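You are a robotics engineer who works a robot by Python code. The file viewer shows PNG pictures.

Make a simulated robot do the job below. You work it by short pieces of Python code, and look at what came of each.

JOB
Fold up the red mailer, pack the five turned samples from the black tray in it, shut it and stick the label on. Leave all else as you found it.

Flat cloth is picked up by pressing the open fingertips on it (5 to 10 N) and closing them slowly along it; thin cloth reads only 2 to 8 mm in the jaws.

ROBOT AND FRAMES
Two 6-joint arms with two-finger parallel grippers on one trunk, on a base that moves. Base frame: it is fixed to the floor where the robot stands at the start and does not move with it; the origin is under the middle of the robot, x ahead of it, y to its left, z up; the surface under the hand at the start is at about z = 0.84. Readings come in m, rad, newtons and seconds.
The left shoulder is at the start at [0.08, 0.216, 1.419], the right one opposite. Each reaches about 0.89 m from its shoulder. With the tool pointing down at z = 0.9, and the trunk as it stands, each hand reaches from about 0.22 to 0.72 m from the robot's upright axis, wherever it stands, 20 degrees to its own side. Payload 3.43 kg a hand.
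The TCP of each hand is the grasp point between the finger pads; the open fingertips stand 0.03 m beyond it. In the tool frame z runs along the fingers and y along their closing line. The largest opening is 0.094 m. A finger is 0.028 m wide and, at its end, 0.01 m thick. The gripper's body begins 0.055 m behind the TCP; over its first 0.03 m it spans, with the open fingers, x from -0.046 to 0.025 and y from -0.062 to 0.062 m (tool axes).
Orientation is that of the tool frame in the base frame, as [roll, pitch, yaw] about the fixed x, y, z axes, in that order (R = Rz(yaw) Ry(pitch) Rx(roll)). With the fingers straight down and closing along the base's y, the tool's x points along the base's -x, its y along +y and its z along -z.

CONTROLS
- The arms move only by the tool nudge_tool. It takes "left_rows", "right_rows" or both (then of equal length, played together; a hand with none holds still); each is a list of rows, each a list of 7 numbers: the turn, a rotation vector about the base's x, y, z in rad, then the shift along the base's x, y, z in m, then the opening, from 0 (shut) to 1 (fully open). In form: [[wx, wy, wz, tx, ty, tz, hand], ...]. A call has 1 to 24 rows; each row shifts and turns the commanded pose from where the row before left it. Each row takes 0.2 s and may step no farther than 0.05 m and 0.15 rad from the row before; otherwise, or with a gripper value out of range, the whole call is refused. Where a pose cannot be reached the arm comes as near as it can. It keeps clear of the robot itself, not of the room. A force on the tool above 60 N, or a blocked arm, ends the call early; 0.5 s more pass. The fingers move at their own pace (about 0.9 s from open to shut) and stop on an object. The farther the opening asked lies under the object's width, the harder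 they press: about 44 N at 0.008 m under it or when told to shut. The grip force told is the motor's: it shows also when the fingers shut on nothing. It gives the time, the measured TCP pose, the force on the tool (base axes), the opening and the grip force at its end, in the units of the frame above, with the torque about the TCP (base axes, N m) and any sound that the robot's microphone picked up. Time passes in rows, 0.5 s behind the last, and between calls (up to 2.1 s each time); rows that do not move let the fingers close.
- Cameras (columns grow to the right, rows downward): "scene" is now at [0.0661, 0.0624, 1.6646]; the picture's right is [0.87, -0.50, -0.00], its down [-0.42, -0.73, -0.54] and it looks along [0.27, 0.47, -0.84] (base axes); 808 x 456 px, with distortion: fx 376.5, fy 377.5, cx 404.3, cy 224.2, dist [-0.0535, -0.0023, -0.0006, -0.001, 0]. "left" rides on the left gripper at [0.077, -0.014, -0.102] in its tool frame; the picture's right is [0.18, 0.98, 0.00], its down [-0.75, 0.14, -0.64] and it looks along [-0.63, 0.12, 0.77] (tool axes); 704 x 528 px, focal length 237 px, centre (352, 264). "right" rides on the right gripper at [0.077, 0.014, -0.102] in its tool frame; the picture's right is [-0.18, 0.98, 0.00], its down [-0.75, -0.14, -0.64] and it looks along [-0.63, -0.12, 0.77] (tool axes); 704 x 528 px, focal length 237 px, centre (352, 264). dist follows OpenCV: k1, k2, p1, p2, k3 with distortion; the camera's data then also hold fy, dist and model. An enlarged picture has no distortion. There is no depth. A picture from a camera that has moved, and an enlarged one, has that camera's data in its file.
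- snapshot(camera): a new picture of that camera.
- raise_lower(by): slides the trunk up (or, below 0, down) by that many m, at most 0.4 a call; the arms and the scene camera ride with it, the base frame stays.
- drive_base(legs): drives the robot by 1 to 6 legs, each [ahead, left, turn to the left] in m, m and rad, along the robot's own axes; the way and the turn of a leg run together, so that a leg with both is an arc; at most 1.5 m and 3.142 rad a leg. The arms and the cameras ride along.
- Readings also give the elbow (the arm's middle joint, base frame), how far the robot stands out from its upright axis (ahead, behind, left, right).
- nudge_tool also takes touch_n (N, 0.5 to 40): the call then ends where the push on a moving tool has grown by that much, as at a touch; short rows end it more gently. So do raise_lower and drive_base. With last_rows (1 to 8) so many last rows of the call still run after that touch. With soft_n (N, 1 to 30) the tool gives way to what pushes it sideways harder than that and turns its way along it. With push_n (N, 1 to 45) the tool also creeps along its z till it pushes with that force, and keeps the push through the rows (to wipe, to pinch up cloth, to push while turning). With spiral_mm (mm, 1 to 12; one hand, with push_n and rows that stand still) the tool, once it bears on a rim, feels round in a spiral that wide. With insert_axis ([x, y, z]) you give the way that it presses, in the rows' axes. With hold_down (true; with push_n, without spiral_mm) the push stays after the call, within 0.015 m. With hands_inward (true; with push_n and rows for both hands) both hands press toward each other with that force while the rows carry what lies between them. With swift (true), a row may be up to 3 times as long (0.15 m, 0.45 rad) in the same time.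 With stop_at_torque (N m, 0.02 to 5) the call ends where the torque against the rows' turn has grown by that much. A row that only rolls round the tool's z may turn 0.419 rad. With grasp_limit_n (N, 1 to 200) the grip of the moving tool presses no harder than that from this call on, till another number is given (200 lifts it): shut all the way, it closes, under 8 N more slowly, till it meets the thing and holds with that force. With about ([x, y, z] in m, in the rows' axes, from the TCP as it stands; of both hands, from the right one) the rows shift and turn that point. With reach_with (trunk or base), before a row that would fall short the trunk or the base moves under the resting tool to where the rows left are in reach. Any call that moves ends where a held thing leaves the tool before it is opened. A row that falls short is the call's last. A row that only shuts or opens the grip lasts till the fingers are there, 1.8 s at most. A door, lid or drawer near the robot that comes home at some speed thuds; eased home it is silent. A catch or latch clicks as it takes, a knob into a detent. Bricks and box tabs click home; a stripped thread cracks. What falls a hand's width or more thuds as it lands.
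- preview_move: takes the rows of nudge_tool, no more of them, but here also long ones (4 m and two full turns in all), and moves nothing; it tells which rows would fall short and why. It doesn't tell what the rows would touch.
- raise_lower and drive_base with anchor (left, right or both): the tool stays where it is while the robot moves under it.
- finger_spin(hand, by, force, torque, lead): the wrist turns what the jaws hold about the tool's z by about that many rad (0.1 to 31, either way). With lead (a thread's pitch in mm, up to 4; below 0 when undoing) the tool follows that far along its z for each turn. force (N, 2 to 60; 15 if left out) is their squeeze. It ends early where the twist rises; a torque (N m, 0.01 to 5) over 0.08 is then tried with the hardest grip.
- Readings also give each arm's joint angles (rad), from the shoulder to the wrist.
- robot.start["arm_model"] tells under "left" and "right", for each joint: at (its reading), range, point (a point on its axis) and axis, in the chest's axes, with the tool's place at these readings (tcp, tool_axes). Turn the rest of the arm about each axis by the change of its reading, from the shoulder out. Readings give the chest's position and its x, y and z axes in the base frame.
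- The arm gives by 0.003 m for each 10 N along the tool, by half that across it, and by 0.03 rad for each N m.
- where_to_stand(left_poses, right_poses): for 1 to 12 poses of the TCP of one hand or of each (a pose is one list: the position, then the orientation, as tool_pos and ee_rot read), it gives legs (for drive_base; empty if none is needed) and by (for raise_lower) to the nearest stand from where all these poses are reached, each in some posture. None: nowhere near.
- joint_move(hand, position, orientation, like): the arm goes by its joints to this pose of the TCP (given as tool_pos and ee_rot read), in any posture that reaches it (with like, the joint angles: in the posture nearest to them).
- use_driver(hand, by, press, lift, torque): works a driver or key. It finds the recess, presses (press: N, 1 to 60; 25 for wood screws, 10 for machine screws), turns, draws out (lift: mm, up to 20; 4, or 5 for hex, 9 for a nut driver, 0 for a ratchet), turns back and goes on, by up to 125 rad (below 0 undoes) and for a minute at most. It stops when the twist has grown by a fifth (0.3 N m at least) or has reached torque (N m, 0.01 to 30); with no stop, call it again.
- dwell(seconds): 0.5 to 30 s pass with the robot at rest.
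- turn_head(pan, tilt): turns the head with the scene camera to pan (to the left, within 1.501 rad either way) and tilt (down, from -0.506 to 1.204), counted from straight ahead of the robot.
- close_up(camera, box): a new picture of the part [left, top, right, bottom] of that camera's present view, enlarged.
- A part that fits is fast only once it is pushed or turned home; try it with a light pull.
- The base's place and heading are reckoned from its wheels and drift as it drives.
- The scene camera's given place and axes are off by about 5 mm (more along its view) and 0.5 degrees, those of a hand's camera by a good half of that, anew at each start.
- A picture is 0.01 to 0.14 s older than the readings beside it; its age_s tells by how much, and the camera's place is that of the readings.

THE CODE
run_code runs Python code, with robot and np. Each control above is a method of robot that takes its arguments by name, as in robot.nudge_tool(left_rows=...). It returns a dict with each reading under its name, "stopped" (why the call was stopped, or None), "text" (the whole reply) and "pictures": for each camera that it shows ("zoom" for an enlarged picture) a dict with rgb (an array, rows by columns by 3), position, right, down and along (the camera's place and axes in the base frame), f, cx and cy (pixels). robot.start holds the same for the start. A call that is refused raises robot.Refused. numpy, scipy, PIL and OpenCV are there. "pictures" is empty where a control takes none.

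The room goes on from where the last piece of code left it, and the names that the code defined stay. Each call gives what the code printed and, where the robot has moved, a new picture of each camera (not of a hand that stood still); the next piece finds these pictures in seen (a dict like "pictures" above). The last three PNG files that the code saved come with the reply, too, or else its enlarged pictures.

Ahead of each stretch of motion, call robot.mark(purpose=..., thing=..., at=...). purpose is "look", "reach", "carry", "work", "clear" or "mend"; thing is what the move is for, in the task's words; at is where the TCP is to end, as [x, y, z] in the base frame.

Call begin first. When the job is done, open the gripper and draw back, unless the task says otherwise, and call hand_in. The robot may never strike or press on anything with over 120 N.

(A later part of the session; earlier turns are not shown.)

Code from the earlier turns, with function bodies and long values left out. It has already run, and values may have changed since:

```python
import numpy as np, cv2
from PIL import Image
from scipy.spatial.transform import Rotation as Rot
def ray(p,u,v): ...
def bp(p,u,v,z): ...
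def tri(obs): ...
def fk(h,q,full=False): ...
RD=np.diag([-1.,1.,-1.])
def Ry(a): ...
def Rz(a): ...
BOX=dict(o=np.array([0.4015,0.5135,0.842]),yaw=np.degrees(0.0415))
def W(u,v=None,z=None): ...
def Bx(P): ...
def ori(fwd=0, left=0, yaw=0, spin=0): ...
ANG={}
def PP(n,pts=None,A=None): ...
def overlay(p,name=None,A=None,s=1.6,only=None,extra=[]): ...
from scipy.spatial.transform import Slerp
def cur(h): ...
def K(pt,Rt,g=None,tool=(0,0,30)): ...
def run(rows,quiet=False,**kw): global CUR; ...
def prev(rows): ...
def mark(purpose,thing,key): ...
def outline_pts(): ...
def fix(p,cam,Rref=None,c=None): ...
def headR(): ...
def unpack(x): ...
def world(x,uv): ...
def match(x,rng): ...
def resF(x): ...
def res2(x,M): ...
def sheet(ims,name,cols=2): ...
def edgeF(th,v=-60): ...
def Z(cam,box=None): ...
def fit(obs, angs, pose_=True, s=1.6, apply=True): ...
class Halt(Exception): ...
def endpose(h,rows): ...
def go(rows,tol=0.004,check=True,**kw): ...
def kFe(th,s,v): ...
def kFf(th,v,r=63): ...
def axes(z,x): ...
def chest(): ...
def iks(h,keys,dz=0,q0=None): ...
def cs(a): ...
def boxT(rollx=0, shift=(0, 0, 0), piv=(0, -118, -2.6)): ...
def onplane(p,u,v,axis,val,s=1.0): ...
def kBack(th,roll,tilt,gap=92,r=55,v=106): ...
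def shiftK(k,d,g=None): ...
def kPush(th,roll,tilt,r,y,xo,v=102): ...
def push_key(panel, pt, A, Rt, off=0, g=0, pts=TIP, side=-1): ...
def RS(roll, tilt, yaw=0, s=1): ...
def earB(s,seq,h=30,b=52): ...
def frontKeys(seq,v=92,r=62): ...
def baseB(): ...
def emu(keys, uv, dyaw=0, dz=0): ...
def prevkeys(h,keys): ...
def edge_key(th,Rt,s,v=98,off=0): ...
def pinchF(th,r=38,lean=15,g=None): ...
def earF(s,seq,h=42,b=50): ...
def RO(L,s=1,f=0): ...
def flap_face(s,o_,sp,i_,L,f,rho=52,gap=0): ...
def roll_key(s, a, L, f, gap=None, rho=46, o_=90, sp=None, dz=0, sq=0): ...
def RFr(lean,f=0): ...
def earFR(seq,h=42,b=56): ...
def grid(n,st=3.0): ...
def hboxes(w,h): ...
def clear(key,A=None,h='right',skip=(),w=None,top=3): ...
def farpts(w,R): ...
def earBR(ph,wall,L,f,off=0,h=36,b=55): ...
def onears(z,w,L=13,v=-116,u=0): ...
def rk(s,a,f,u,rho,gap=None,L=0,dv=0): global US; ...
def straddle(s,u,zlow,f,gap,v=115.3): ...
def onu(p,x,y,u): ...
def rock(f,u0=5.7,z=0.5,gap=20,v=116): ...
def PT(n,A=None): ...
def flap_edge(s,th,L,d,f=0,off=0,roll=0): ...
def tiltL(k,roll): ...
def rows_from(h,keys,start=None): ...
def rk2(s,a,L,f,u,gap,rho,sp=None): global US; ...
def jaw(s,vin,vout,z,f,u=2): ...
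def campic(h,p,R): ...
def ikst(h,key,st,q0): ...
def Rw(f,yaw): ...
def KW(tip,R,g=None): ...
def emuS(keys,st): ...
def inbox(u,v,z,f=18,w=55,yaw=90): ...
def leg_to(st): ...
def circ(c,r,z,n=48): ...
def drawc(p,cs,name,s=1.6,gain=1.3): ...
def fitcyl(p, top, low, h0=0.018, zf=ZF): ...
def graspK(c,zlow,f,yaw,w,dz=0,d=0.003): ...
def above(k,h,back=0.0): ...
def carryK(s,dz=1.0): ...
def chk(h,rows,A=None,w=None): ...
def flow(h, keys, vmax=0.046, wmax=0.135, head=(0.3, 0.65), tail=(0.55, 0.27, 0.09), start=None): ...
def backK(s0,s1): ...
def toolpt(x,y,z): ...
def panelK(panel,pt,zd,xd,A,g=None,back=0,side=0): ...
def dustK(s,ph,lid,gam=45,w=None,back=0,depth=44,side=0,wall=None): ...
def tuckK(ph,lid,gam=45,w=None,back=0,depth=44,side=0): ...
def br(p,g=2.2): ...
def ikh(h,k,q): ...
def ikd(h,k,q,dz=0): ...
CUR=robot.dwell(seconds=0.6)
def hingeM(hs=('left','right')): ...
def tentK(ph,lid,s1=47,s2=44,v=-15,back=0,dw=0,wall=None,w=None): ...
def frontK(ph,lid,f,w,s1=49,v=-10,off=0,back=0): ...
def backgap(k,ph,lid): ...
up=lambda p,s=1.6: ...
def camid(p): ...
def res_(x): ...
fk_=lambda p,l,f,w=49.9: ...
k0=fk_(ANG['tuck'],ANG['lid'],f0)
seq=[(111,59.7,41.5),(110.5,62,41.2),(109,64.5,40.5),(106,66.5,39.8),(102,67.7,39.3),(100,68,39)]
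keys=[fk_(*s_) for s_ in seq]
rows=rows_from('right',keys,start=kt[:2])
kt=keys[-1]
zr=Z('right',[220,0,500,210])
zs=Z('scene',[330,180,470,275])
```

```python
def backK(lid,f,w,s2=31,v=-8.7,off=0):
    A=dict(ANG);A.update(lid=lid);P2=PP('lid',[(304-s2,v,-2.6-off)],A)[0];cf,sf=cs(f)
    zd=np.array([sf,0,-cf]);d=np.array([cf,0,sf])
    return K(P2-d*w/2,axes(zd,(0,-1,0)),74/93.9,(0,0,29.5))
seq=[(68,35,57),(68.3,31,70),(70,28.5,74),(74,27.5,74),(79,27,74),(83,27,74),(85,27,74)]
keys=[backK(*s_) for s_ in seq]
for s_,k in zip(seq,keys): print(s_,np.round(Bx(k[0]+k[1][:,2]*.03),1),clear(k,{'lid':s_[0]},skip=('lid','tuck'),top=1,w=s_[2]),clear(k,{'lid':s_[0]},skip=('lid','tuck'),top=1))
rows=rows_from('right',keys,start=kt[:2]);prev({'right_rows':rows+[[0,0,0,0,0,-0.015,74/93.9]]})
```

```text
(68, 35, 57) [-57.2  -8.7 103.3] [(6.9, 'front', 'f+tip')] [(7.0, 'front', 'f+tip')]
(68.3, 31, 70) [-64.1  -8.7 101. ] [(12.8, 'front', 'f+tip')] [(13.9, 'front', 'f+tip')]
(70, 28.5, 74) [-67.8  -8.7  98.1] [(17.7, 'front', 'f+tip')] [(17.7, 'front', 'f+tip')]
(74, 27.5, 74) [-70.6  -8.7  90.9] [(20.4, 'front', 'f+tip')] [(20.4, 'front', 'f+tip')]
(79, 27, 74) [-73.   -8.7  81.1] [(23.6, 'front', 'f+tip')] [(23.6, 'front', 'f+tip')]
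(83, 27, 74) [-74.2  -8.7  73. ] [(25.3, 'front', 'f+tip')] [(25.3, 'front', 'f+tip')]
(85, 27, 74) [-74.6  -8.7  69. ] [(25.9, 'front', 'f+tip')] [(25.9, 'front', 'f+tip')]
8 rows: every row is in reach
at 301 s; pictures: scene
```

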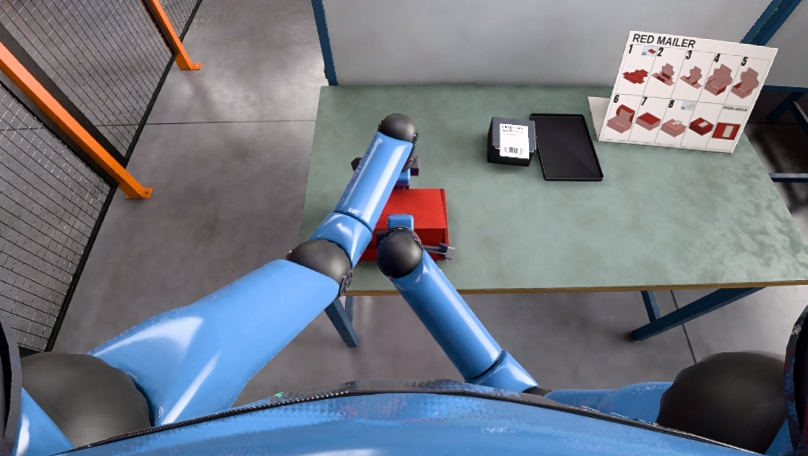

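```python
mark('work','lid of the mailer',backK(89,27,74))
r=go({'right_rows':rows},tol=0.006);ANG.update(lid=85,tuck=88)
r=run({'right_rows':[[0,0,0,0,0,-0.003,74/93.9]]*6},touch_n=6)
k=cur('right')+(74/93.9,);Rb=Rz(BOX['yaw']).T@k[1];zd=Rb[:,2];d=np.array([-zd[2],0,zd[0]]);print('back finger',np.round(Bx(k[0])+zd*29.5+d*37,1))
zr=Z('right',[200,0,520,240]);zs=Z('scene',[330,180,470,275])
Image.fromarray(up(zr)).save('b.png');Image.fromarray(up(zs)).save('c.png')
```

```text
t=302.8 stopped=None
left tip [87.9 -3.8 63. ] F [-0.3 -0.9  1.1] T [-0.03, 0.0, -0.01] open 0.0000 grip 34.4
right tip [-71.7 -10.1  67.7] F [-0.3 -0.5  2.8] T [0.01, -0.1, 0.0] open 0.0741 grip 0.5
right joints allow a turn about the tool's z of: [3.84, -1.92]
chest z 1.437
t=304.5 stopped=stopped in row 6 (right hand): the force on the tool changed by as much as was asked; the commanded pose now lies on the row's line, as far along as the tool got
left tip [87.8 -3.8 62.8] F [ 1.3 -0.5  0.3] T [0.02, 0.01, 0.0] open 0.0000 grip 34.1
right tip [-73.2  -9.1  56.6] F [-0.2 -0.6  2.5] T [0.0, -0.13, 0.01] open 0.0740 grip 0.0
right joints allow a turn about the tool's z of: [3.84, -1.92]
stopped in row 6 (right hand): the force on the tool changed by as much as was asked; the commanded pose now lies on the row's line, as far along as the tool got
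chest z 1.437
back finger [-40.5  -9.1  74. ]
at 305 s; pictures: scene, right, b.png, c.png
```

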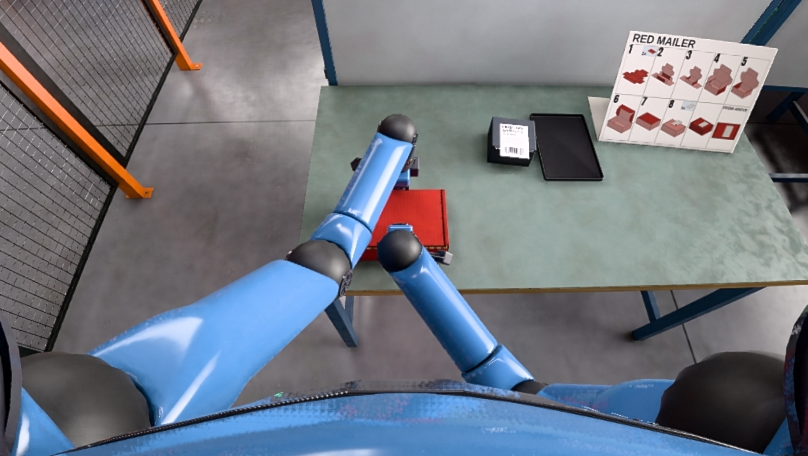

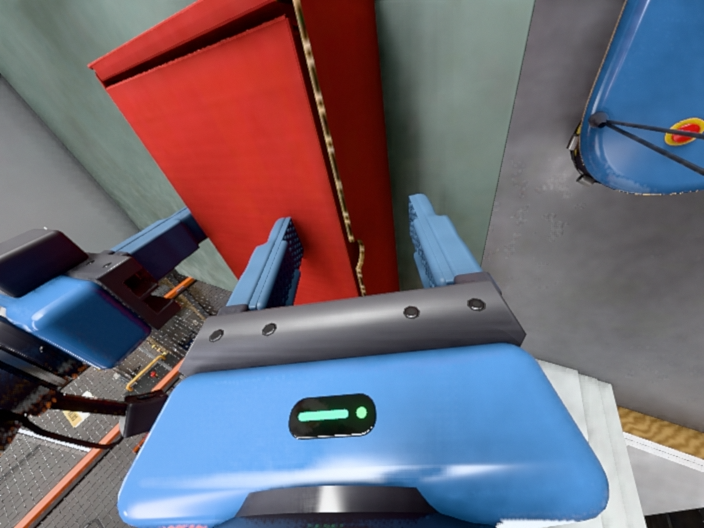

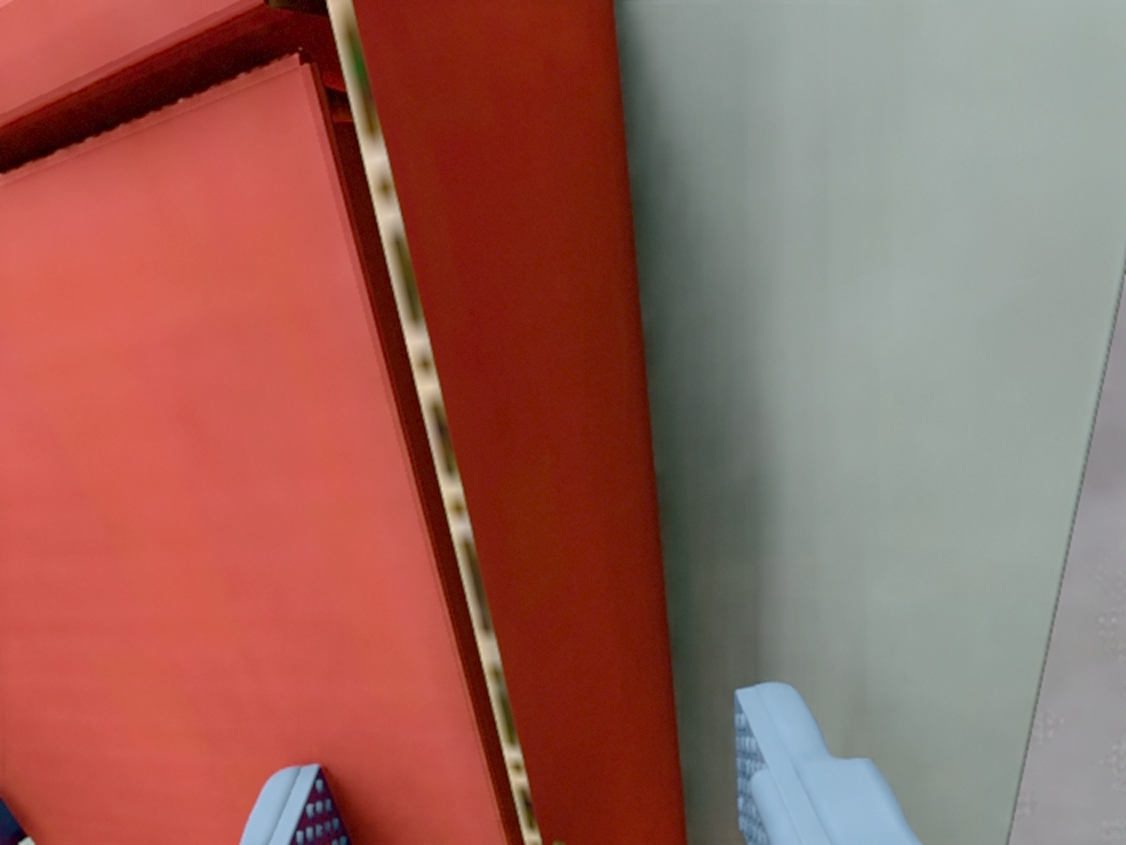

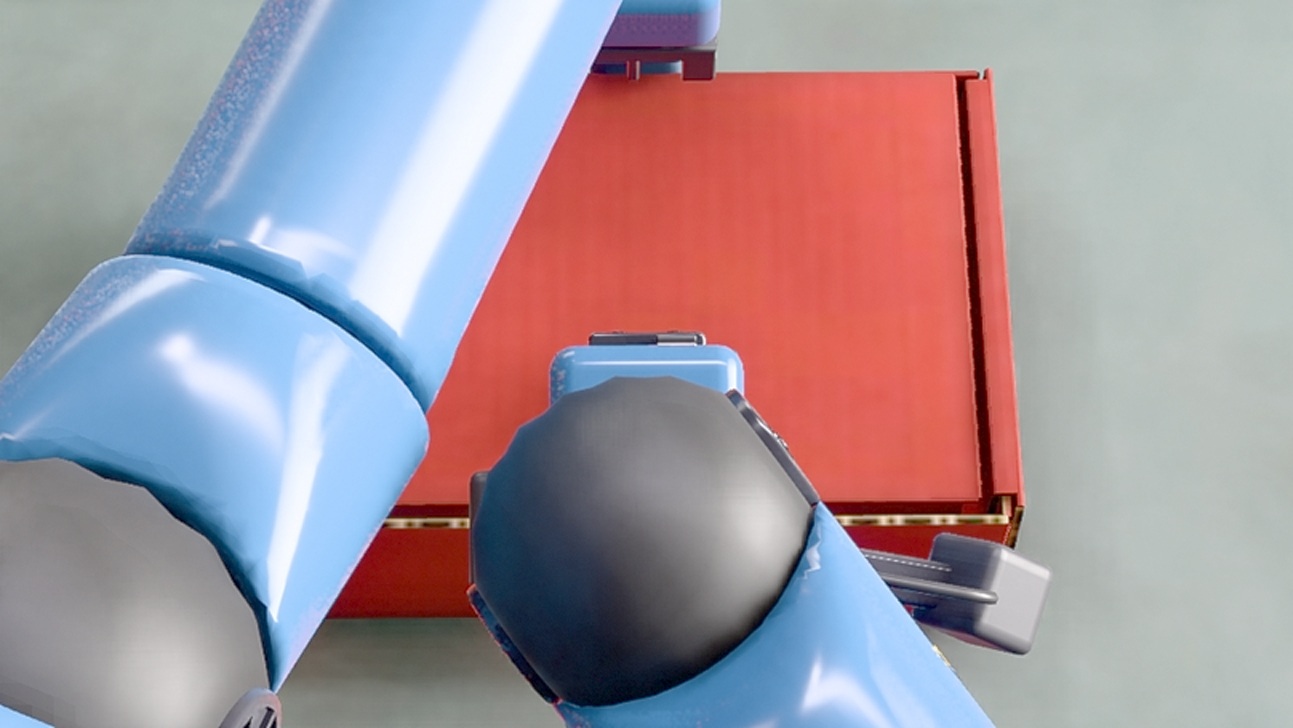

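```python
zd_=Z('scene',[470,108,570,172]);Image.fromarray(cv2.resize(zd_['rgb'],None,fx=1.6,fy=1.6,interpolation=cv2.INTER_CUBIC)).save('a.png')
g=zd_['rgb'].astype(float).mean(2);m=(g>150).astype(np.uint8)
cnts,_=cv2.findContours(m,cv2.RETR_EXTERNAL,cv2.CHAIN_APPROX_NONE);cn=max(cnts,key=cv2.contourArea)
ap=cv2.approxPolyDP(cn,6,True)[:,0];print(ap)
for zz in(0.9148,):
    Pn=np.array([bp(zd_,u,v,zz) for u,v in ap]);print(np.round(Pn,4));print(np.round(np.linalg.norm(Pn-np.roll(Pn,1,0),axis=1)*1000,1))
print(zd_['position'],BOX)
```

```text
[[261 117]
 [261 288]
 [252 289]
 [261 291]
 [260 338]
 [464 359]
 [453 135]]
[[0.7673 0.2815 0.9148]
 [0.6782 0.2877 0.9148]
 [0.6775 0.2911 0.9148]
 [0.6767 0.2878 0.9148]
 [0.6535 0.2897 0.9148]
 [0.6478 0.2138 0.9148]
 [0.762  0.206  0.9148]]
[ 75.8  89.3   3.5   3.5  23.3  76.2 114.5]
[-0.00400369  0.50680718  1.68499319] {'o': array([0.45057254, 0.55078611, 0.844     ]), 'yaw': np.float64(2.646925989147585)}
at 305 s; pictures: a.png
```

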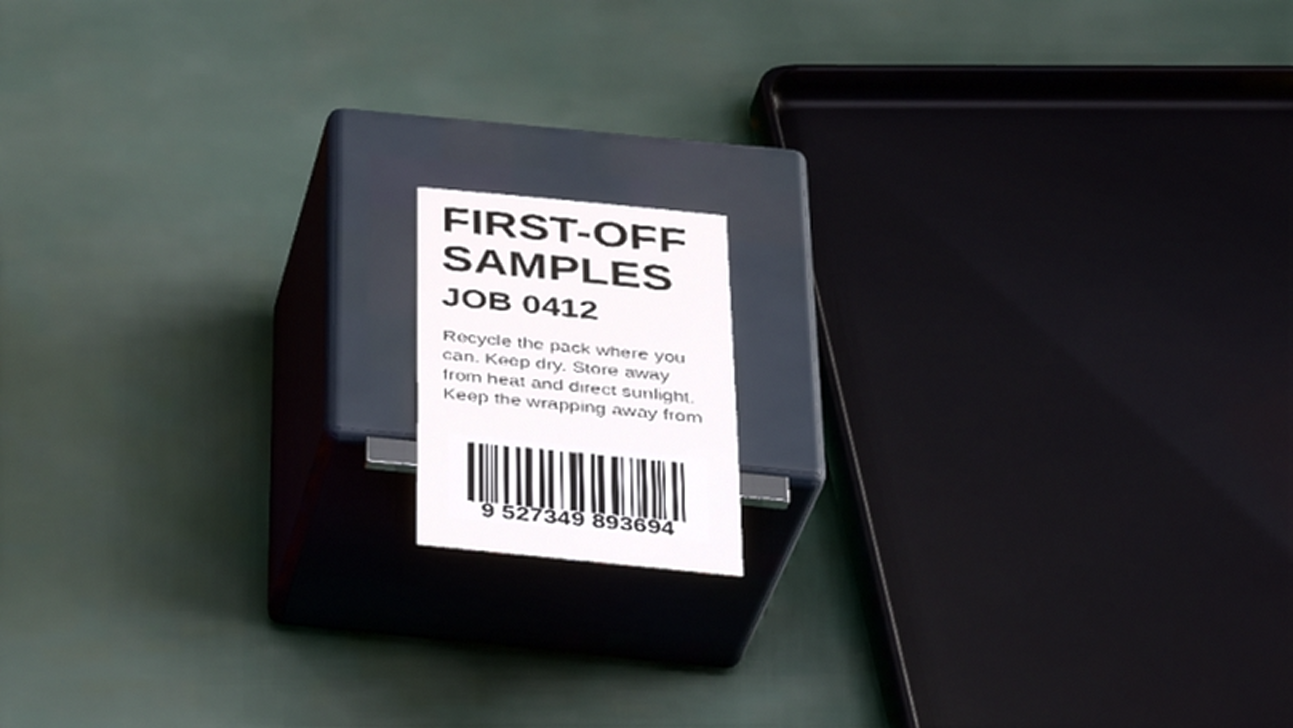

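```python
zc=Z('scene',[655,100,750,154]);Image.fromarray(cv2.resize(zc['rgb'],None,fx=2,fy=2,interpolation=cv2.INTER_CUBIC)).save('a.png')
```

```text
at 305 s; pictures: a.png
```

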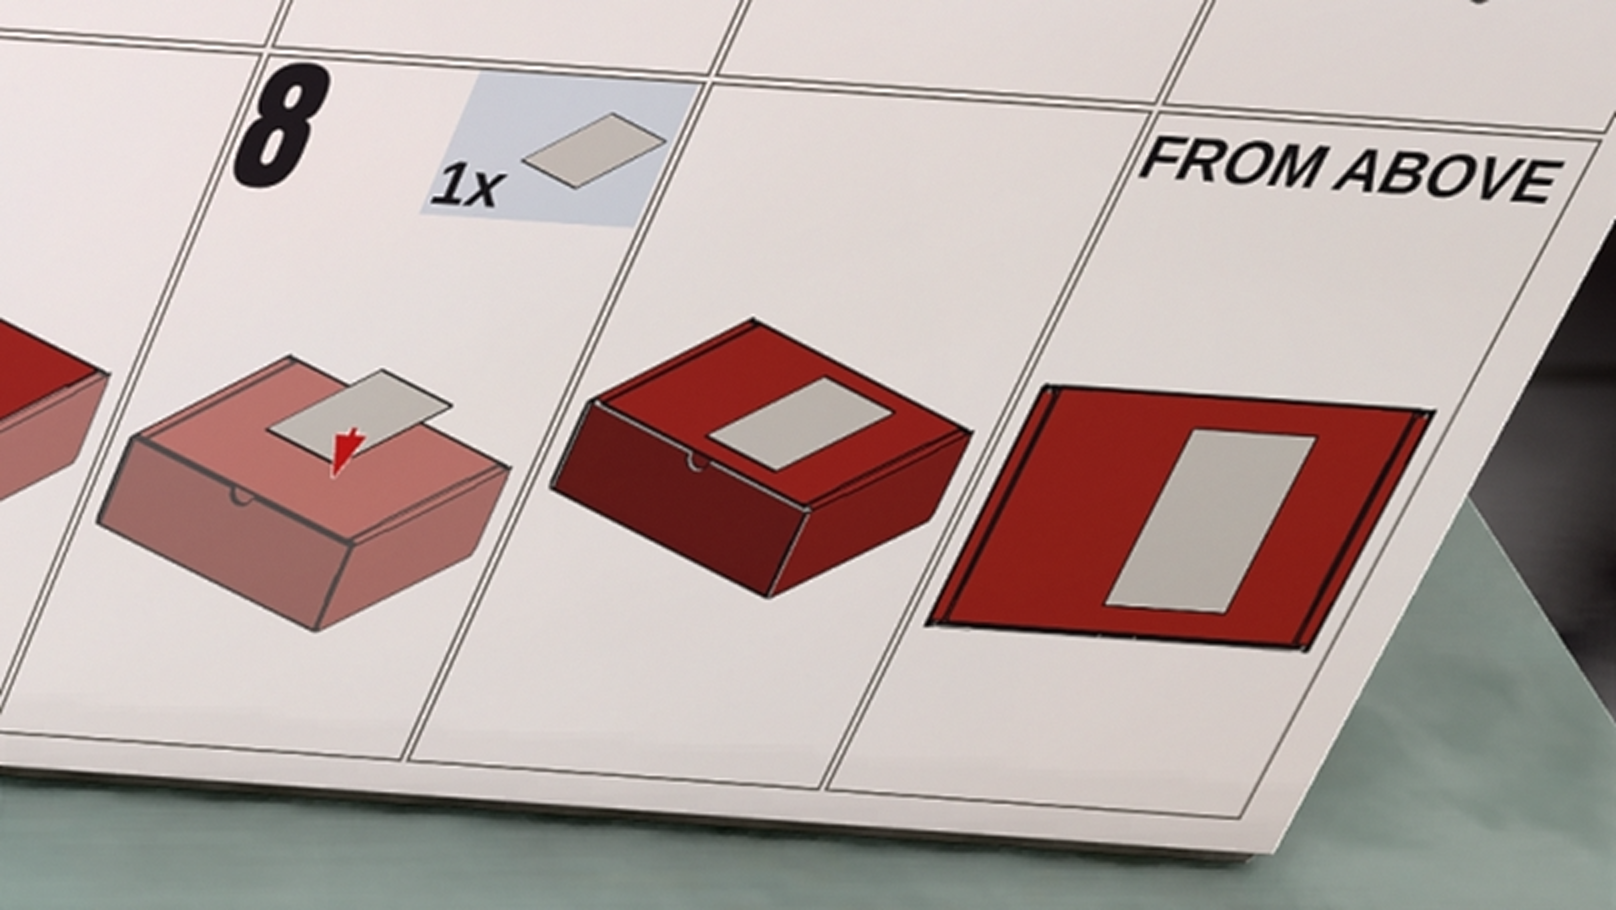

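```python
Hh=cv2.getPerspectiveTransform(np.float32([[1046,385],[1435,411],[1307,650],[926,624]]),np.float32([[79,120.6],[79,-120.6],[-79,-120.6],[-79,120.6]]))
Lc=cv2.perspectiveTransform(np.float32([[[1192,429],[1317,436],[1227,613],[1105,604]]]),Hh)[0];print(np.round(Lc,1),Lc.mean(0))
BOX['yaw']+=0.7;BOX['o']=W(-1.5,0,0);ANG.update(back=90,lid=91.5,tuck=84)
c,C=chest()
LF=np.array([0.6507,0.2518,0.9148]);LY=-4.1
def RH(f,yaw): return Rz(yaw)@Ry(-f)@Rz(90)@RD
def labK(depth=16,back=0,f=90,dy=0,g=None,up=0):
    d=Rz(LY)@[1,0,0];R_=RH(f,LY+dy)
    return KW(LF+d*depth/1000-R_[:,2]*back/1000+[0,0,up/1000],R_,g)
qR=np.array(CUR['right_joint angles']);qL=np.array(CUR['left_joint angles'])
for dz in(0,-0.04,-0.08,-0.12):
    print('dz',dz)
    for dy in(0,15):
        q,e=ikd('right',labK(dy=dy),np.array([0,0.3,0,1,0,0.3,-1.57]),dz);print('  pick',dy,np.round(q,2),round(e,3))
        for f in(90,80):
            k=K((-41.5,-19.5,92),ori(f,0,dy,90));q,e=ikd('right',k,np.array([-0.8,0,0,1.3,-1.6,-0.9,0.2]),dz);print('     place',f,np.round(q,2),round(e,3))
```

```text
[[ 57.5  19.4]
 [ 58.4 -57.9]
 [-58.5 -59.9]
 [-58.1  17.3]] [ -0.18202972 -20.282682  ]
dz 0
  pick 0 [ 0.12  0.5   0.    0.41  0.02  0.65 -1.59] 0.0
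     place 90 [-0.84 -0.12  0.    1.36 -1.85 -0.88  0.43] 0.0
     place 80 [-0.83 -0.15  0.    1.53 -1.51 -0.81  0.1 ] 0.0
  pick 15 [ 0.25  0.61  0.    0.22 -0.54  0.81 -1.18] 0.016
     place 90 [-0.65 -0.21  0.    1.45 -2.25 -0.5   0.75] 0.0
     place 80 [-0.64 -0.25  0.    1.61 -1.61 -0.37  0.11] 0.0
dz -0.04
  pick 0 [ 0.12  0.34  0.    0.85  0.03  0.38 -1.6 ] 0.0
     place 90 [-0.84 -0.16  0.    1.54 -1.74 -0.85  0.26] 0.0
     place 80 [-0.83 -0.18  0.    1.69 -1.39 -0.83 -0.07] 0.0
  pick 15 [ 0.25  0.39  0.    0.77 -0.79  0.56 -0.86] 0.0
     place 90 [-0.65 -0.25  0.    1.62 -2.04 -0.43  0.51] 0.0
     place 80 [-0.64 -0.27  0.    1.77 -1.3  -0.39 -0.22] 0.0
dz -0.08
  pick 0 [ 0.12  0.27  0.    1.08  0.05  0.21 -1.62] 0.0
     place 90 [-0.84 -0.19  0.    1.69 -1.63 -0.84  0.09] 0.0
     place 80 [-0.83 -0.19  0.    1.82 -1.28 -0.86 -0.24] 0.0
  pick 15 [ 0.25  0.31  0.    1.02 -1.06  0.45 -0.56] 0.0
     place 90 [-0.65 -0.28  0.    1.77 -1.77 -0.39  0.21] 0.0
     place 80 [-0.64 -0.29  0.    1.9  -1.04 -0.44 -0.51] 0.0
dz -0.12
  pick 0 [ 0.12  0.24  0.    1.26  0.16  0.07 -1.73] 0.0
     place 90 [-0.84 -0.2   0.    1.83 -1.52 -0.84 -0.08] 0.0
     place 80 [-0.83 -0.19  0.    1.95 -1.19 -0.9  -0.39] 0.0
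  pick 15 [ 0.25  0.28  0.    1.21 -1.36  0.4  -0.22] 0.0
     place 90 [-0.65 -0.3   0.    1.91 -1.47 -0.39 -0.11] 0.0
     place 80 [-0.64 -0.29  0.    2.03 -0.84 -0.51 -0.73] 0.0
at 305 s; pictures: none, as the robot has not moved
```

```python
def fkW(h,q):
    a,b=fk(h,q);return c+C@a,C@b
pR,RR=cur('right');p_,R_=fkW('right',qR);print('fk err',np.round((p_-pR)*1000,1),np.degrees(Rot.from_matrix(R_@RR.T).magnitude()),qR)
kp=labK(back=48,g=30/93.9)
ka=(pR+[0,0,0.022],RR,74/93.9);kb=K((-72,-40,112),ori(32,0,0,90),0.6);kc=K((-40,-150,135),ori(45,0,-2,90),0.4)
qc,e=ikd('right',kc,qR);qp,e2=ikd('right',kp,np.array([0,0.3,0,1,0,0.3,-1.57]));print(np.round(qc,2),e,np.round(qp,2),e2)
mid=[]
for a in(0.25,0.5,0.65,0.8,0.9):
    q=qc+(qp-qc)*a;b=min(1,a/0.62);q[4]=qc[4]+(qp[4]-qc[4])*b;q[0]=qc[0]+(qp[0]-qc[0])*min(1,a/0.8);q[6]=qc[6]+(qp[6]-qc[6])*min(1,a/0.7)
    p_,R_=fkW('right',q);mid.append((p_,R_,30/93.9));print(a,np.round(q,2),np.round(p_+R_[:,2]*.03,3),np.round(R_[:,2],2))
print(np.round(kp[0]+kp[1][:,2]*.03,3))
```

```text
fk err [ 0.3 -0.  -0.5] 0.11360821557368671 [-0.658  0.023  0.     1.768 -0.286 -1.412 -0.929]
[-0.32 -0.21  0.    2.11 -0.27 -1.17 -1.21] 1.622824799633982e-10 [ 0.12  0.25  0.    0.84  0.03  0.48 -1.59] 3.673700844965731e-11
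0.25 [-0.18 -0.09  0.    1.8  -0.15 -0.76 -1.35] [0.501 0.393 0.943] [ 0.81  0.09 -0.58]
0.5 [-0.05  0.02  0.    1.48 -0.03 -0.34 -1.48] [0.567 0.351 0.921] [ 0.91  0.09 -0.4 ]
0.65 [ 0.03  0.09  0.    1.29  0.03 -0.1  -1.57] [0.595 0.308 0.914] [ 0.96  0.02 -0.29]
0.8 [ 0.12  0.16  0.    1.1   0.03  0.15 -1.59] [0.61  0.257 0.912] [ 0.98 -0.06 -0.17]
0.9 [ 0.12  0.2   0.    0.97  0.03  0.32 -1.59] [0.616 0.255 0.912] [ 0.99 -0.07 -0.08]
[0.619 0.254 0.915]
at 305 s; pictures: none, as the robot has not moved
```

```python
rowsR=flow('right',[ka,kb,kc]+mid+[kp],vmax=0.046,wmax=0.13)
for i,r_ in enumerate(rowsR): r_[6]=(74 if i<5 else 30)/93.9
pL,RL=cur('left')
Rpress=ori(0,0,0,-90)
keysL=[K((93,-2,82),RL,0),K((88,50,120),ori(8,0,0,-90),0),K((55,175,140),ori(8,0,0,-90),0)]
rowsL=flow('left',keysL,vmax=0.04)
n=max(len(rowsL),len(rowsR));print(len(rowsL),len(rowsR))
rowsL+=[[0,0,0,0,0,0,0.0]]*(n-len(rowsL))
print(chk('right',rowsR),chk('left',rowsL))
prev({'left_rows':rowsL,'right_rows':rowsR})
p,R=cur('right');q=qR.copy()
for r_ in rowsR:
    p=p+r_[3:6];R=Rot.from_rotvec(r_[:3]).as_matrix()@R;q,e=ikd('right',(p,R),q);print(np.round(p+R[:,2]*.03,3),np.round(q,2),round(e,4))
```

```text
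9 15
[(0, 11.5, 'lid', 'f-tip')] [(0, 4.3, 'lid', 'f-tip')]
15 rows: right hand would fall short: row 11 (row 11: the arm can't take that pose from this posture; short by 0.01 m and 0.017 rad; another posture of the arm reaches the last pose; with reach_with the robot looks for a place from which the rows are in reach)
[0.378 0.538 0.914] [-0.66  0.03  0.    1.81 -0.29 -1.45 -0.94] 0.0
[0.379 0.529 0.941] [-0.65  0.01  0.    1.9  -0.3  -1.49 -0.96] 0.0
[0.382 0.49  0.962] [-0.58 -0.08  0.    2.03 -0.32 -1.44 -1.03] 0.0
[0.392 0.446 0.971] [-0.47 -0.16  0.    2.1  -0.3  -1.35 -1.11] 0.0
[0.41  0.405 0.978] [-0.34 -0.2   0.    2.12 -0.27 -1.22 -1.2 ] 0.0
[0.448 0.396 0.969] [-0.26 -0.18  0.    2.02 -0.23 -1.01 -1.26] 0.0
[0.488 0.394 0.949] [-0.2  -0.11  0.    1.85 -0.17 -0.82 -1.32] 0.0
[0.528 0.382 0.934] [-0.14 -0.05  0.    1.68 -0.14 -0.6  -1.36] 0.0
[0.563 0.356 0.922] [-0.06  0.01  0.    1.5  -0.05 -0.38 -1.46] 0.0
[0.589 0.32  0.916] [ 0.01  0.07  0.    1.33 -0.02 -0.16 -1.52] 0.0
[0.604 0.276 0.913] [ 0.09  0.12  0.    1.19 -0.38  0.03 -1.18] 0.0
[0.614 0.256 0.912] [ 0.12  0.18  0.    1.02  0.03  0.25 -1.59] 0.0
[0.618 0.255 0.913] [ 0.12  0.22  0.    0.91  0.03  0.39 -1.59] 0.0
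[0.619 0.254 0.914] [ 0.12  0.24  0.    0.86  0.03  0.46 -1.59] 0.0
[0.619 0.254 0.915] [ 0.12  0.25  0.    0.84  0.03  0.48 -1.59] 0.0
at 305 s; pictures: scene
```

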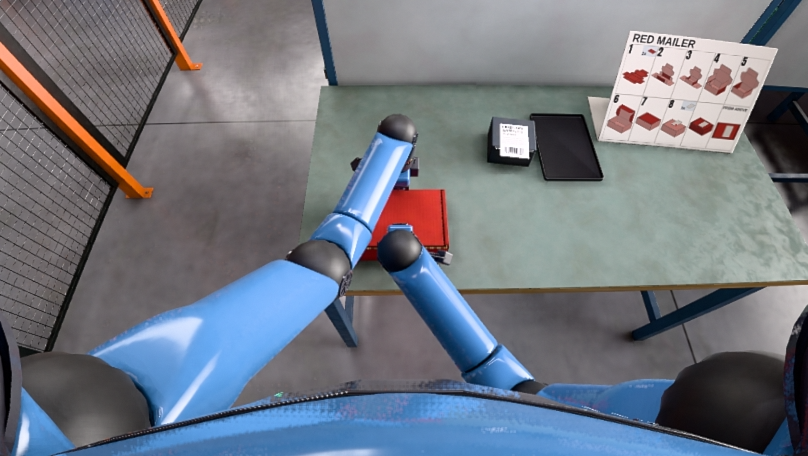

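```python
p,R=cur('right');ks=[]
for r_ in rowsR[:7]:
    p=p+r_[3:6];R=Rot.from_rotvec(r_[:3]).as_matrix()@R;ks.append((p,R,r_[6]))
Q=[[-0.13,-0.06,0,1.70,-0.11,-0.64,-1.39],[-0.05,-0.02,0,1.57,-0.05,-0.47,-1.47],[0.03,0.02,0,1.44,0.0,-0.30,-1.55],[0.09,0.07,0,1.29,0.03,-0.11,-1.59],[0.12,0.13,0,1.14,0.03,0.09,-1.59],[0.12,0.18,0,1.01,0.03,0.26,-1.59],[0.12,0.22,0,0.91,0.03,0.39,-1.59]]
for q in Q: ks.append(fkW('right',np.array(q))+(30/93.9,))
ks.append((0.2*ks[-1][0]+0.8*kp[0],Slerp([0,1],Rot.from_matrix([ks[-1][1],kp[1]]))(0.8).as_matrix(),kp[2]));ks.append(kp)
rowsR=rows_from('right',ks)
for k,r_ in zip(ks,rowsR): print(np.round(k[0]+k[1][:,2]*.03,3),round(np.linalg.norm(r_[:3]),3),round(np.linalg.norm(r_[3:6]),3))
rowsL=flow('left',keysL,vmax=0.04);rowsL+=[[0,0,0,0,0,0,0.0]]*(len(rowsR)-len(rowsL))
prev({'left_rows':rowsL,'right_rows':rowsR})
```

```text
[0.378 0.538 0.914] 0.0 0.013
[0.379 0.529 0.941] 0.038 0.028
[0.382 0.49  0.962] 0.082 0.044
[0.392 0.446 0.971] 0.074 0.045
[0.41  0.405 0.978] 0.086 0.044
[0.448 0.396 0.969] 0.108 0.039
[0.488 0.394 0.949] 0.079 0.045
[0.523 0.378 0.932] 0.076 0.042
[0.548 0.348 0.92 ] 0.08 0.041
[0.568 0.309 0.91 ] 0.093 0.043
[0.585 0.275 0.902] 0.105 0.038
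[0.601 0.255 0.904] 0.116 0.025
[0.611 0.253 0.907] 0.09 0.009
[0.617 0.252 0.911] 0.07 0.006
[0.618 0.254 0.914] 0.041 0.003
[0.619 0.254 0.915] 0.01 0.001
16 rows: every row is in reach
at 305 s; pictures: scene
```

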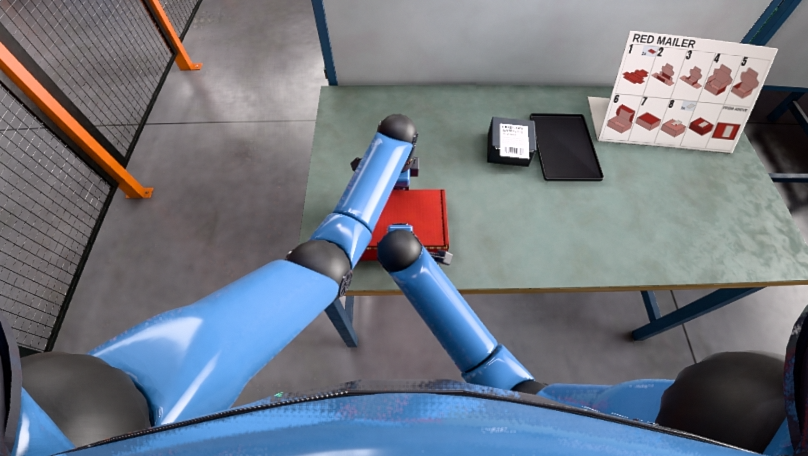

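```python
for i,dz in zip(range(8,14),(0.003,0.008,0.013,0.011,0.008,0.004)): ks[i]=(ks[i][0]+[0,0,dz],ks[i][1],ks[i][2])
rowsR=rows_from('right',ks)
mark('reach','label on its dispenser',kp)
r=go({'left_rows':rowsL,'right_rows':rowsR})
zs=Z('scene',[330,175,470,275]);Image.fromarray(up(zs)).save('c.png')
zr=Z('right',[220,60,500,270]);Image.fromarray(cv2.resize(zr['rgb'],None,fx=1.6,fy=1.6,interpolation=cv2.INTER_CUBIC)).save('b.png')
```

```text
t=308.5 stopped=None
left tip [ 56.4 176.5 139.9] F [-0.6 -0.1 -0.8] T [-0.04, 0.02, 0.0] open 0.0000 grip 34.1
right tip [ 153.7 -307.2   68.7] F [ 0.1 -0.8 -0.8] T [0.01, 0.02, 0.02] open 0.0297 grip 0.0
left joints allow a turn about the tool's z of: [1.396, -4.538]
right joints allow a turn about the tool's z of: [4.538, -1.396]
chest z 1.437
at 309 s; pictures: scene, right, left, c.png, b.png
```

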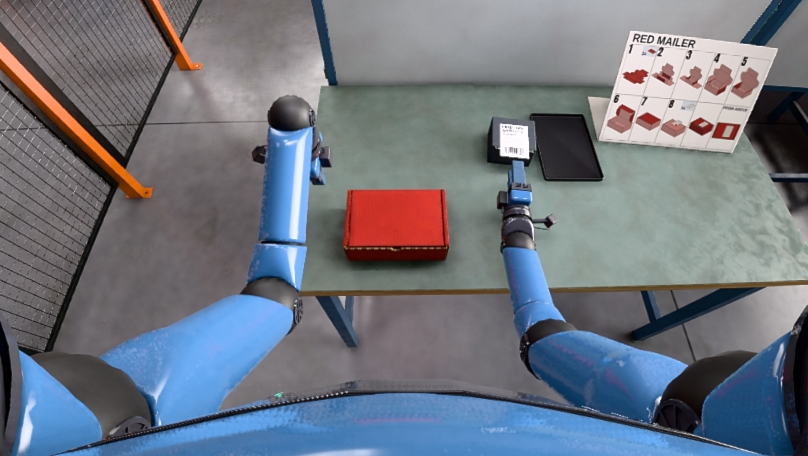

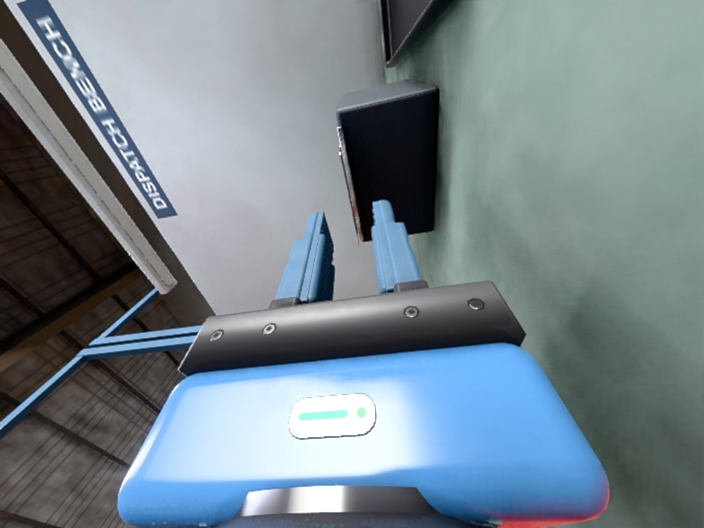

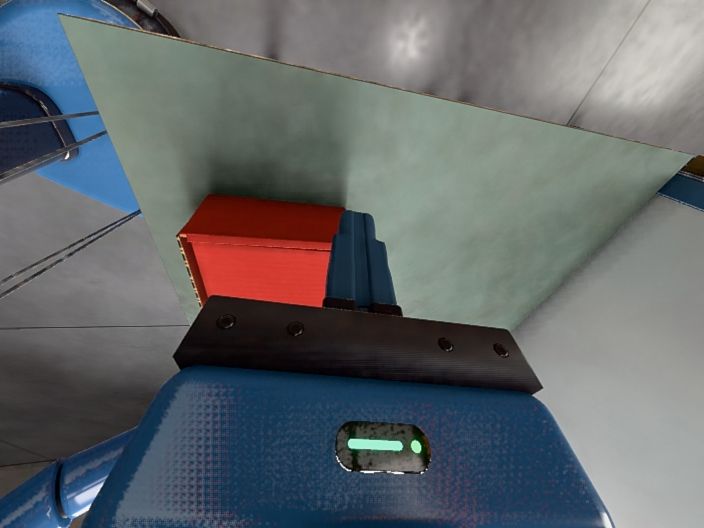

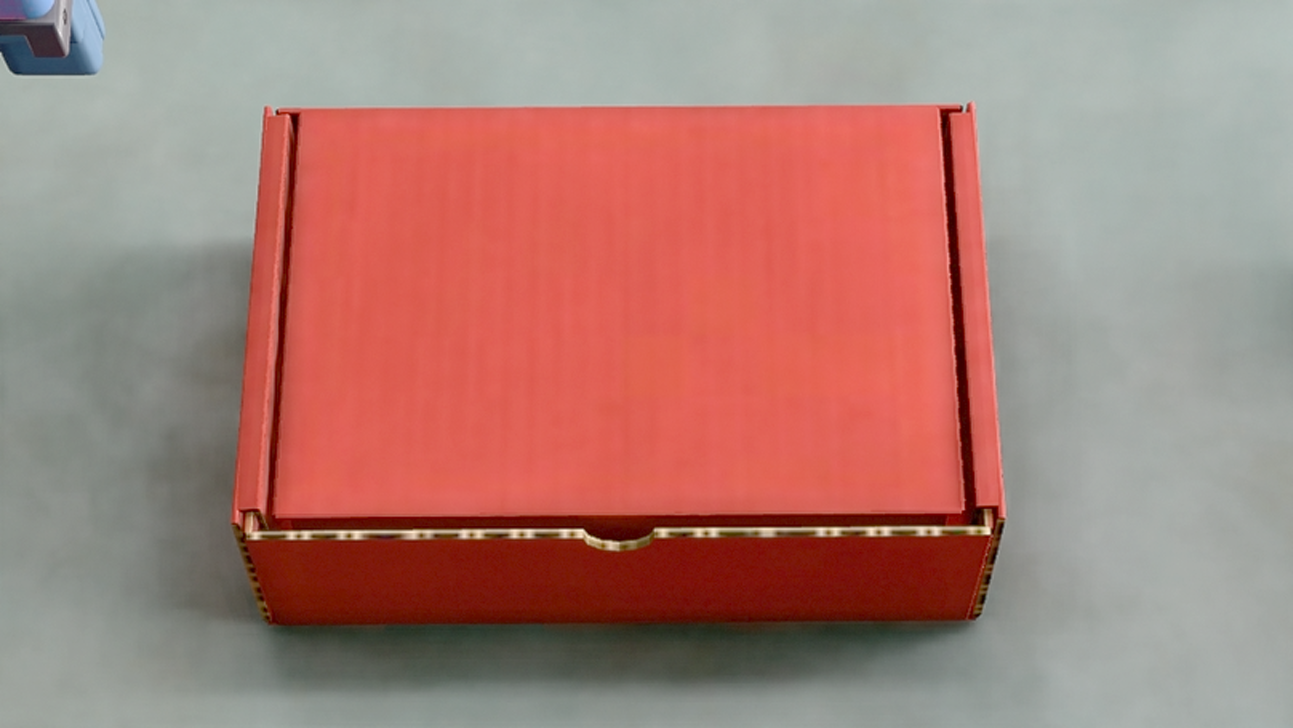

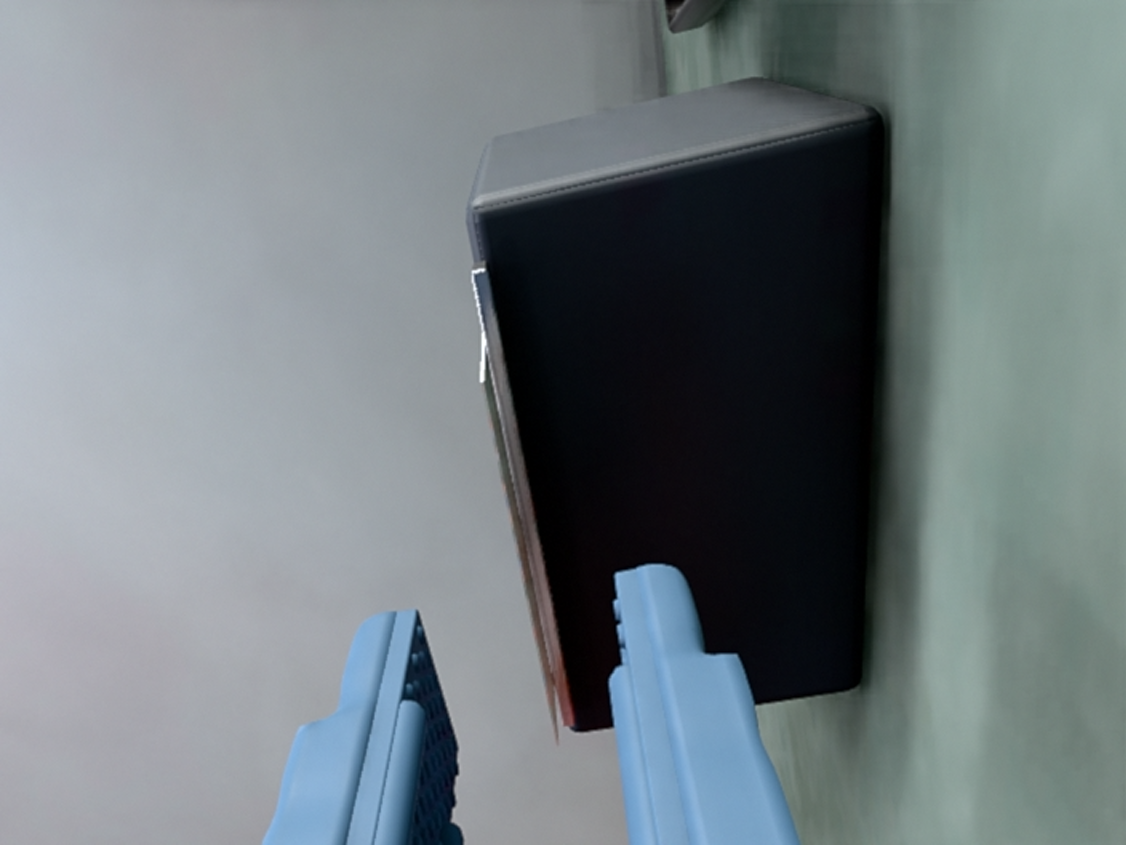

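```python
u_=lambda a:(a+.5)/1.6-.5
zd2=Z('scene',[470,108,570,172])
for nm,(a,b),(e,f) in(('FR',(483,381),(464.5,359.5)),('FL',(557,743),(260,339.5))):
    X,er=tri([(zr,u_(a),u_(b)),(zd_,e,f)]);pR,RR=cur('right');print(nm,np.round(X,4),np.round(np.array(er)*1000,1),'tool',np.round((X-pR)@RR*1000,1))
print(np.round(cur('right')[0],4),np.round(cur('right')[1],3))
obs=[(zs,277,108,'back',(156,115,-2.6)),(zs,961,104,'back',(156,-115,-2.6)),(zs,273,516,'lid',(304.5,109,-2.6)),(zs,964,513,'lid',(304.5,-109,-2.6)),
(zs,247,541,'front',(-154.5,115,-2.6)),(zs,991,535,'front',(-154.5,-115,-2.6)),(zs,276,625,'front',(-76,115,-2.6)),(zs,968,620,'front',(-76,-115,-2.6))]
fit(obs,['back','lid','front']);print(BOX)
Image.fromarray(overlay(br(zs),only=['lid','front','back','sL','sR'])).save('c.png')
print([onplane(zs,u,v,2,78,1.6).tolist() for u,v in((264,104),(973,102),(233,522),(1005,518),(300,108),(941,105),(273,516),(964,513))])
```

```text
FR [0.6479 0.2136 0.9142] [0.2 0.2] tool [37.5 -1.6 60.1]
FL [0.6543 0.2887 0.9139] [0.9 0.9] tool [-37.9  -1.4  61.4]
[0.5905 0.255  0.9128] [[-0.067 -0.004  0.998]
 [-0.998 -0.002 -0.067]
 [ 0.002 -1.    -0.004]]
shift [-0.94 -0.15  0.4 ] {'back': np.float64(91.4), 'lid': np.float64(91.8), 'front': np.float64(85.4)} res [0.5 0.4 1.  1.  0.3 0.2 1.  0.8]
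{'o': array([0.44813508, 0.55054456, 0.844     ]), 'yaw': np.float64(3.7517554439267196)}
[[77.4, 119.8, 78.0], [76.5, -119.3, 78.0], [-79.2, 119.1, 78.0], [-79.6, -119.6, 78.0], [75.7, 107.6, 78.0], [75.3, -108.4, 78.0], [-77.2, 106.9, 78.0], [-77.8, -107.0, 78.0]]
at 309 s; pictures: c.png
```

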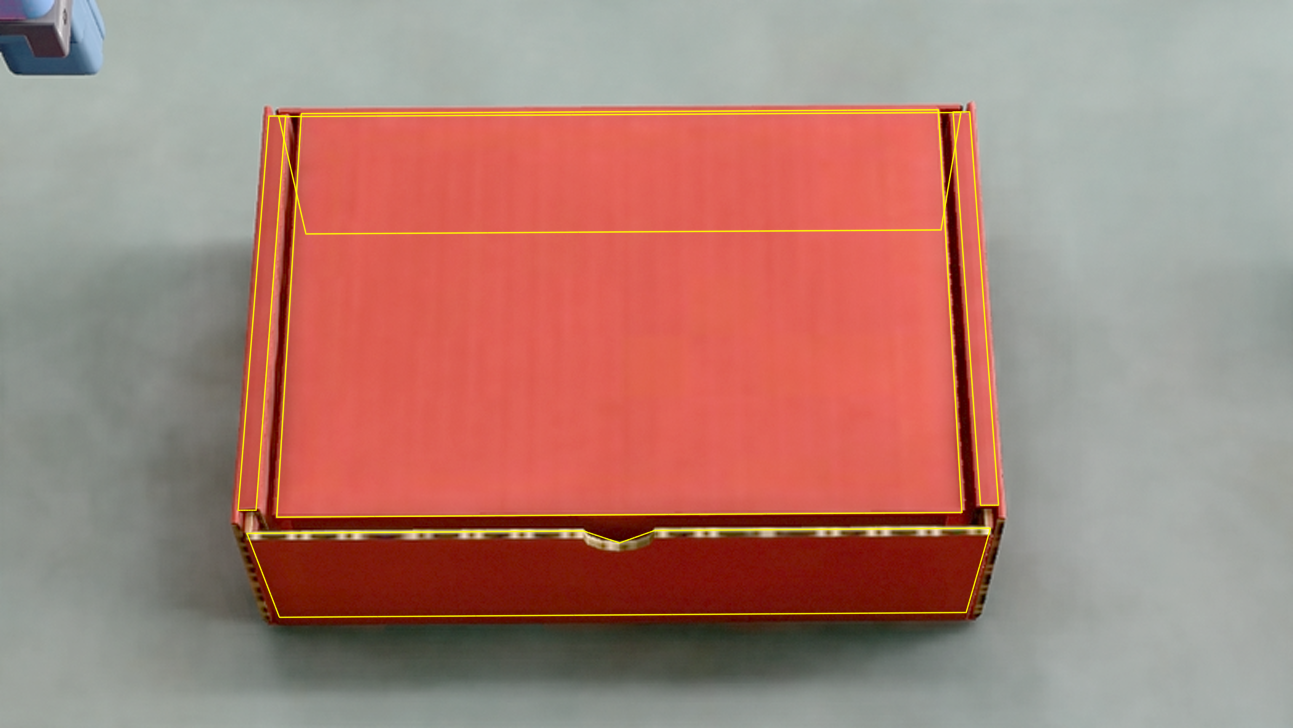

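```python
pR,RR=cur('right')
def ontool(p,u,v,axis,val,h='right'):
    pp,R_=cur(h);o=(p['position']-pp)@R_*1000;d=ray(p,u_(u),u_(v))@R_;return np.round(o+d*(val-o[axis])/d[axis],1)
print(ontool(zr,416,611,0,14),ontool(zr,616,573,0,14),ontool(zr,416,611,2,30),ontool(zr,616,573,2,30))
```

```text
[ 14.  -16.2  29.5] [14.  15.3 30.5] [ 13.8 -16.4  30. ] [14.3 15.3 30. ]
at 309 s; pictures: none, as the robot has not moved
```

```python
dv=RR[:,2]*0.0467+[0,0,0.0015]
rows=[[0,0,0,*map(float,dv*a),g/93.9] for a,g in((0.2,30),(0.38,24),(0.27,18),(0.12,18),(0.03,18))]+[[0,0,0,0,0,0,0.0]]
mark('reach','label on its dispenser',(pR+dv,))
r=go({'right_rows':rows},grasp_limit_n=25)
print(np.round(cur('right')[0],4))
zr=Z('right',[220,60,500,270]);Image.fromarray(cv2.resize(zr['rgb'],None,fx=1.6,fy=1.6,interpolation=cv2.INTER_CUBIC)).save('b.png')
zd3=Z('scene',[470,108,570,172]);Image.fromarray(cv2.resize(zd3['rgb'],None,fx=1.6,fy=1.6,interpolation=cv2.INTER_CUBIC)).save('a.png')
```

```text
t=314.9 stopped=None
left tip [ 58.6 176.2 139.9] F [0.  0.2 0.2] T [0.0, 0.03, -0.01] open 0.0000 grip 33.9
right tip [ 197.  -314.5   71.1] F [1.3 0.4 0.6] T [-0.01, -0.03, 0.01] open 0.0003 grip 5.4
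right joints allow a turn about the tool's z of: [4.538, -1.396]
chest z 1.437
[0.6354 0.2517 0.9153]
at 315 s; pictures: scene, right, b.png, a.png
```

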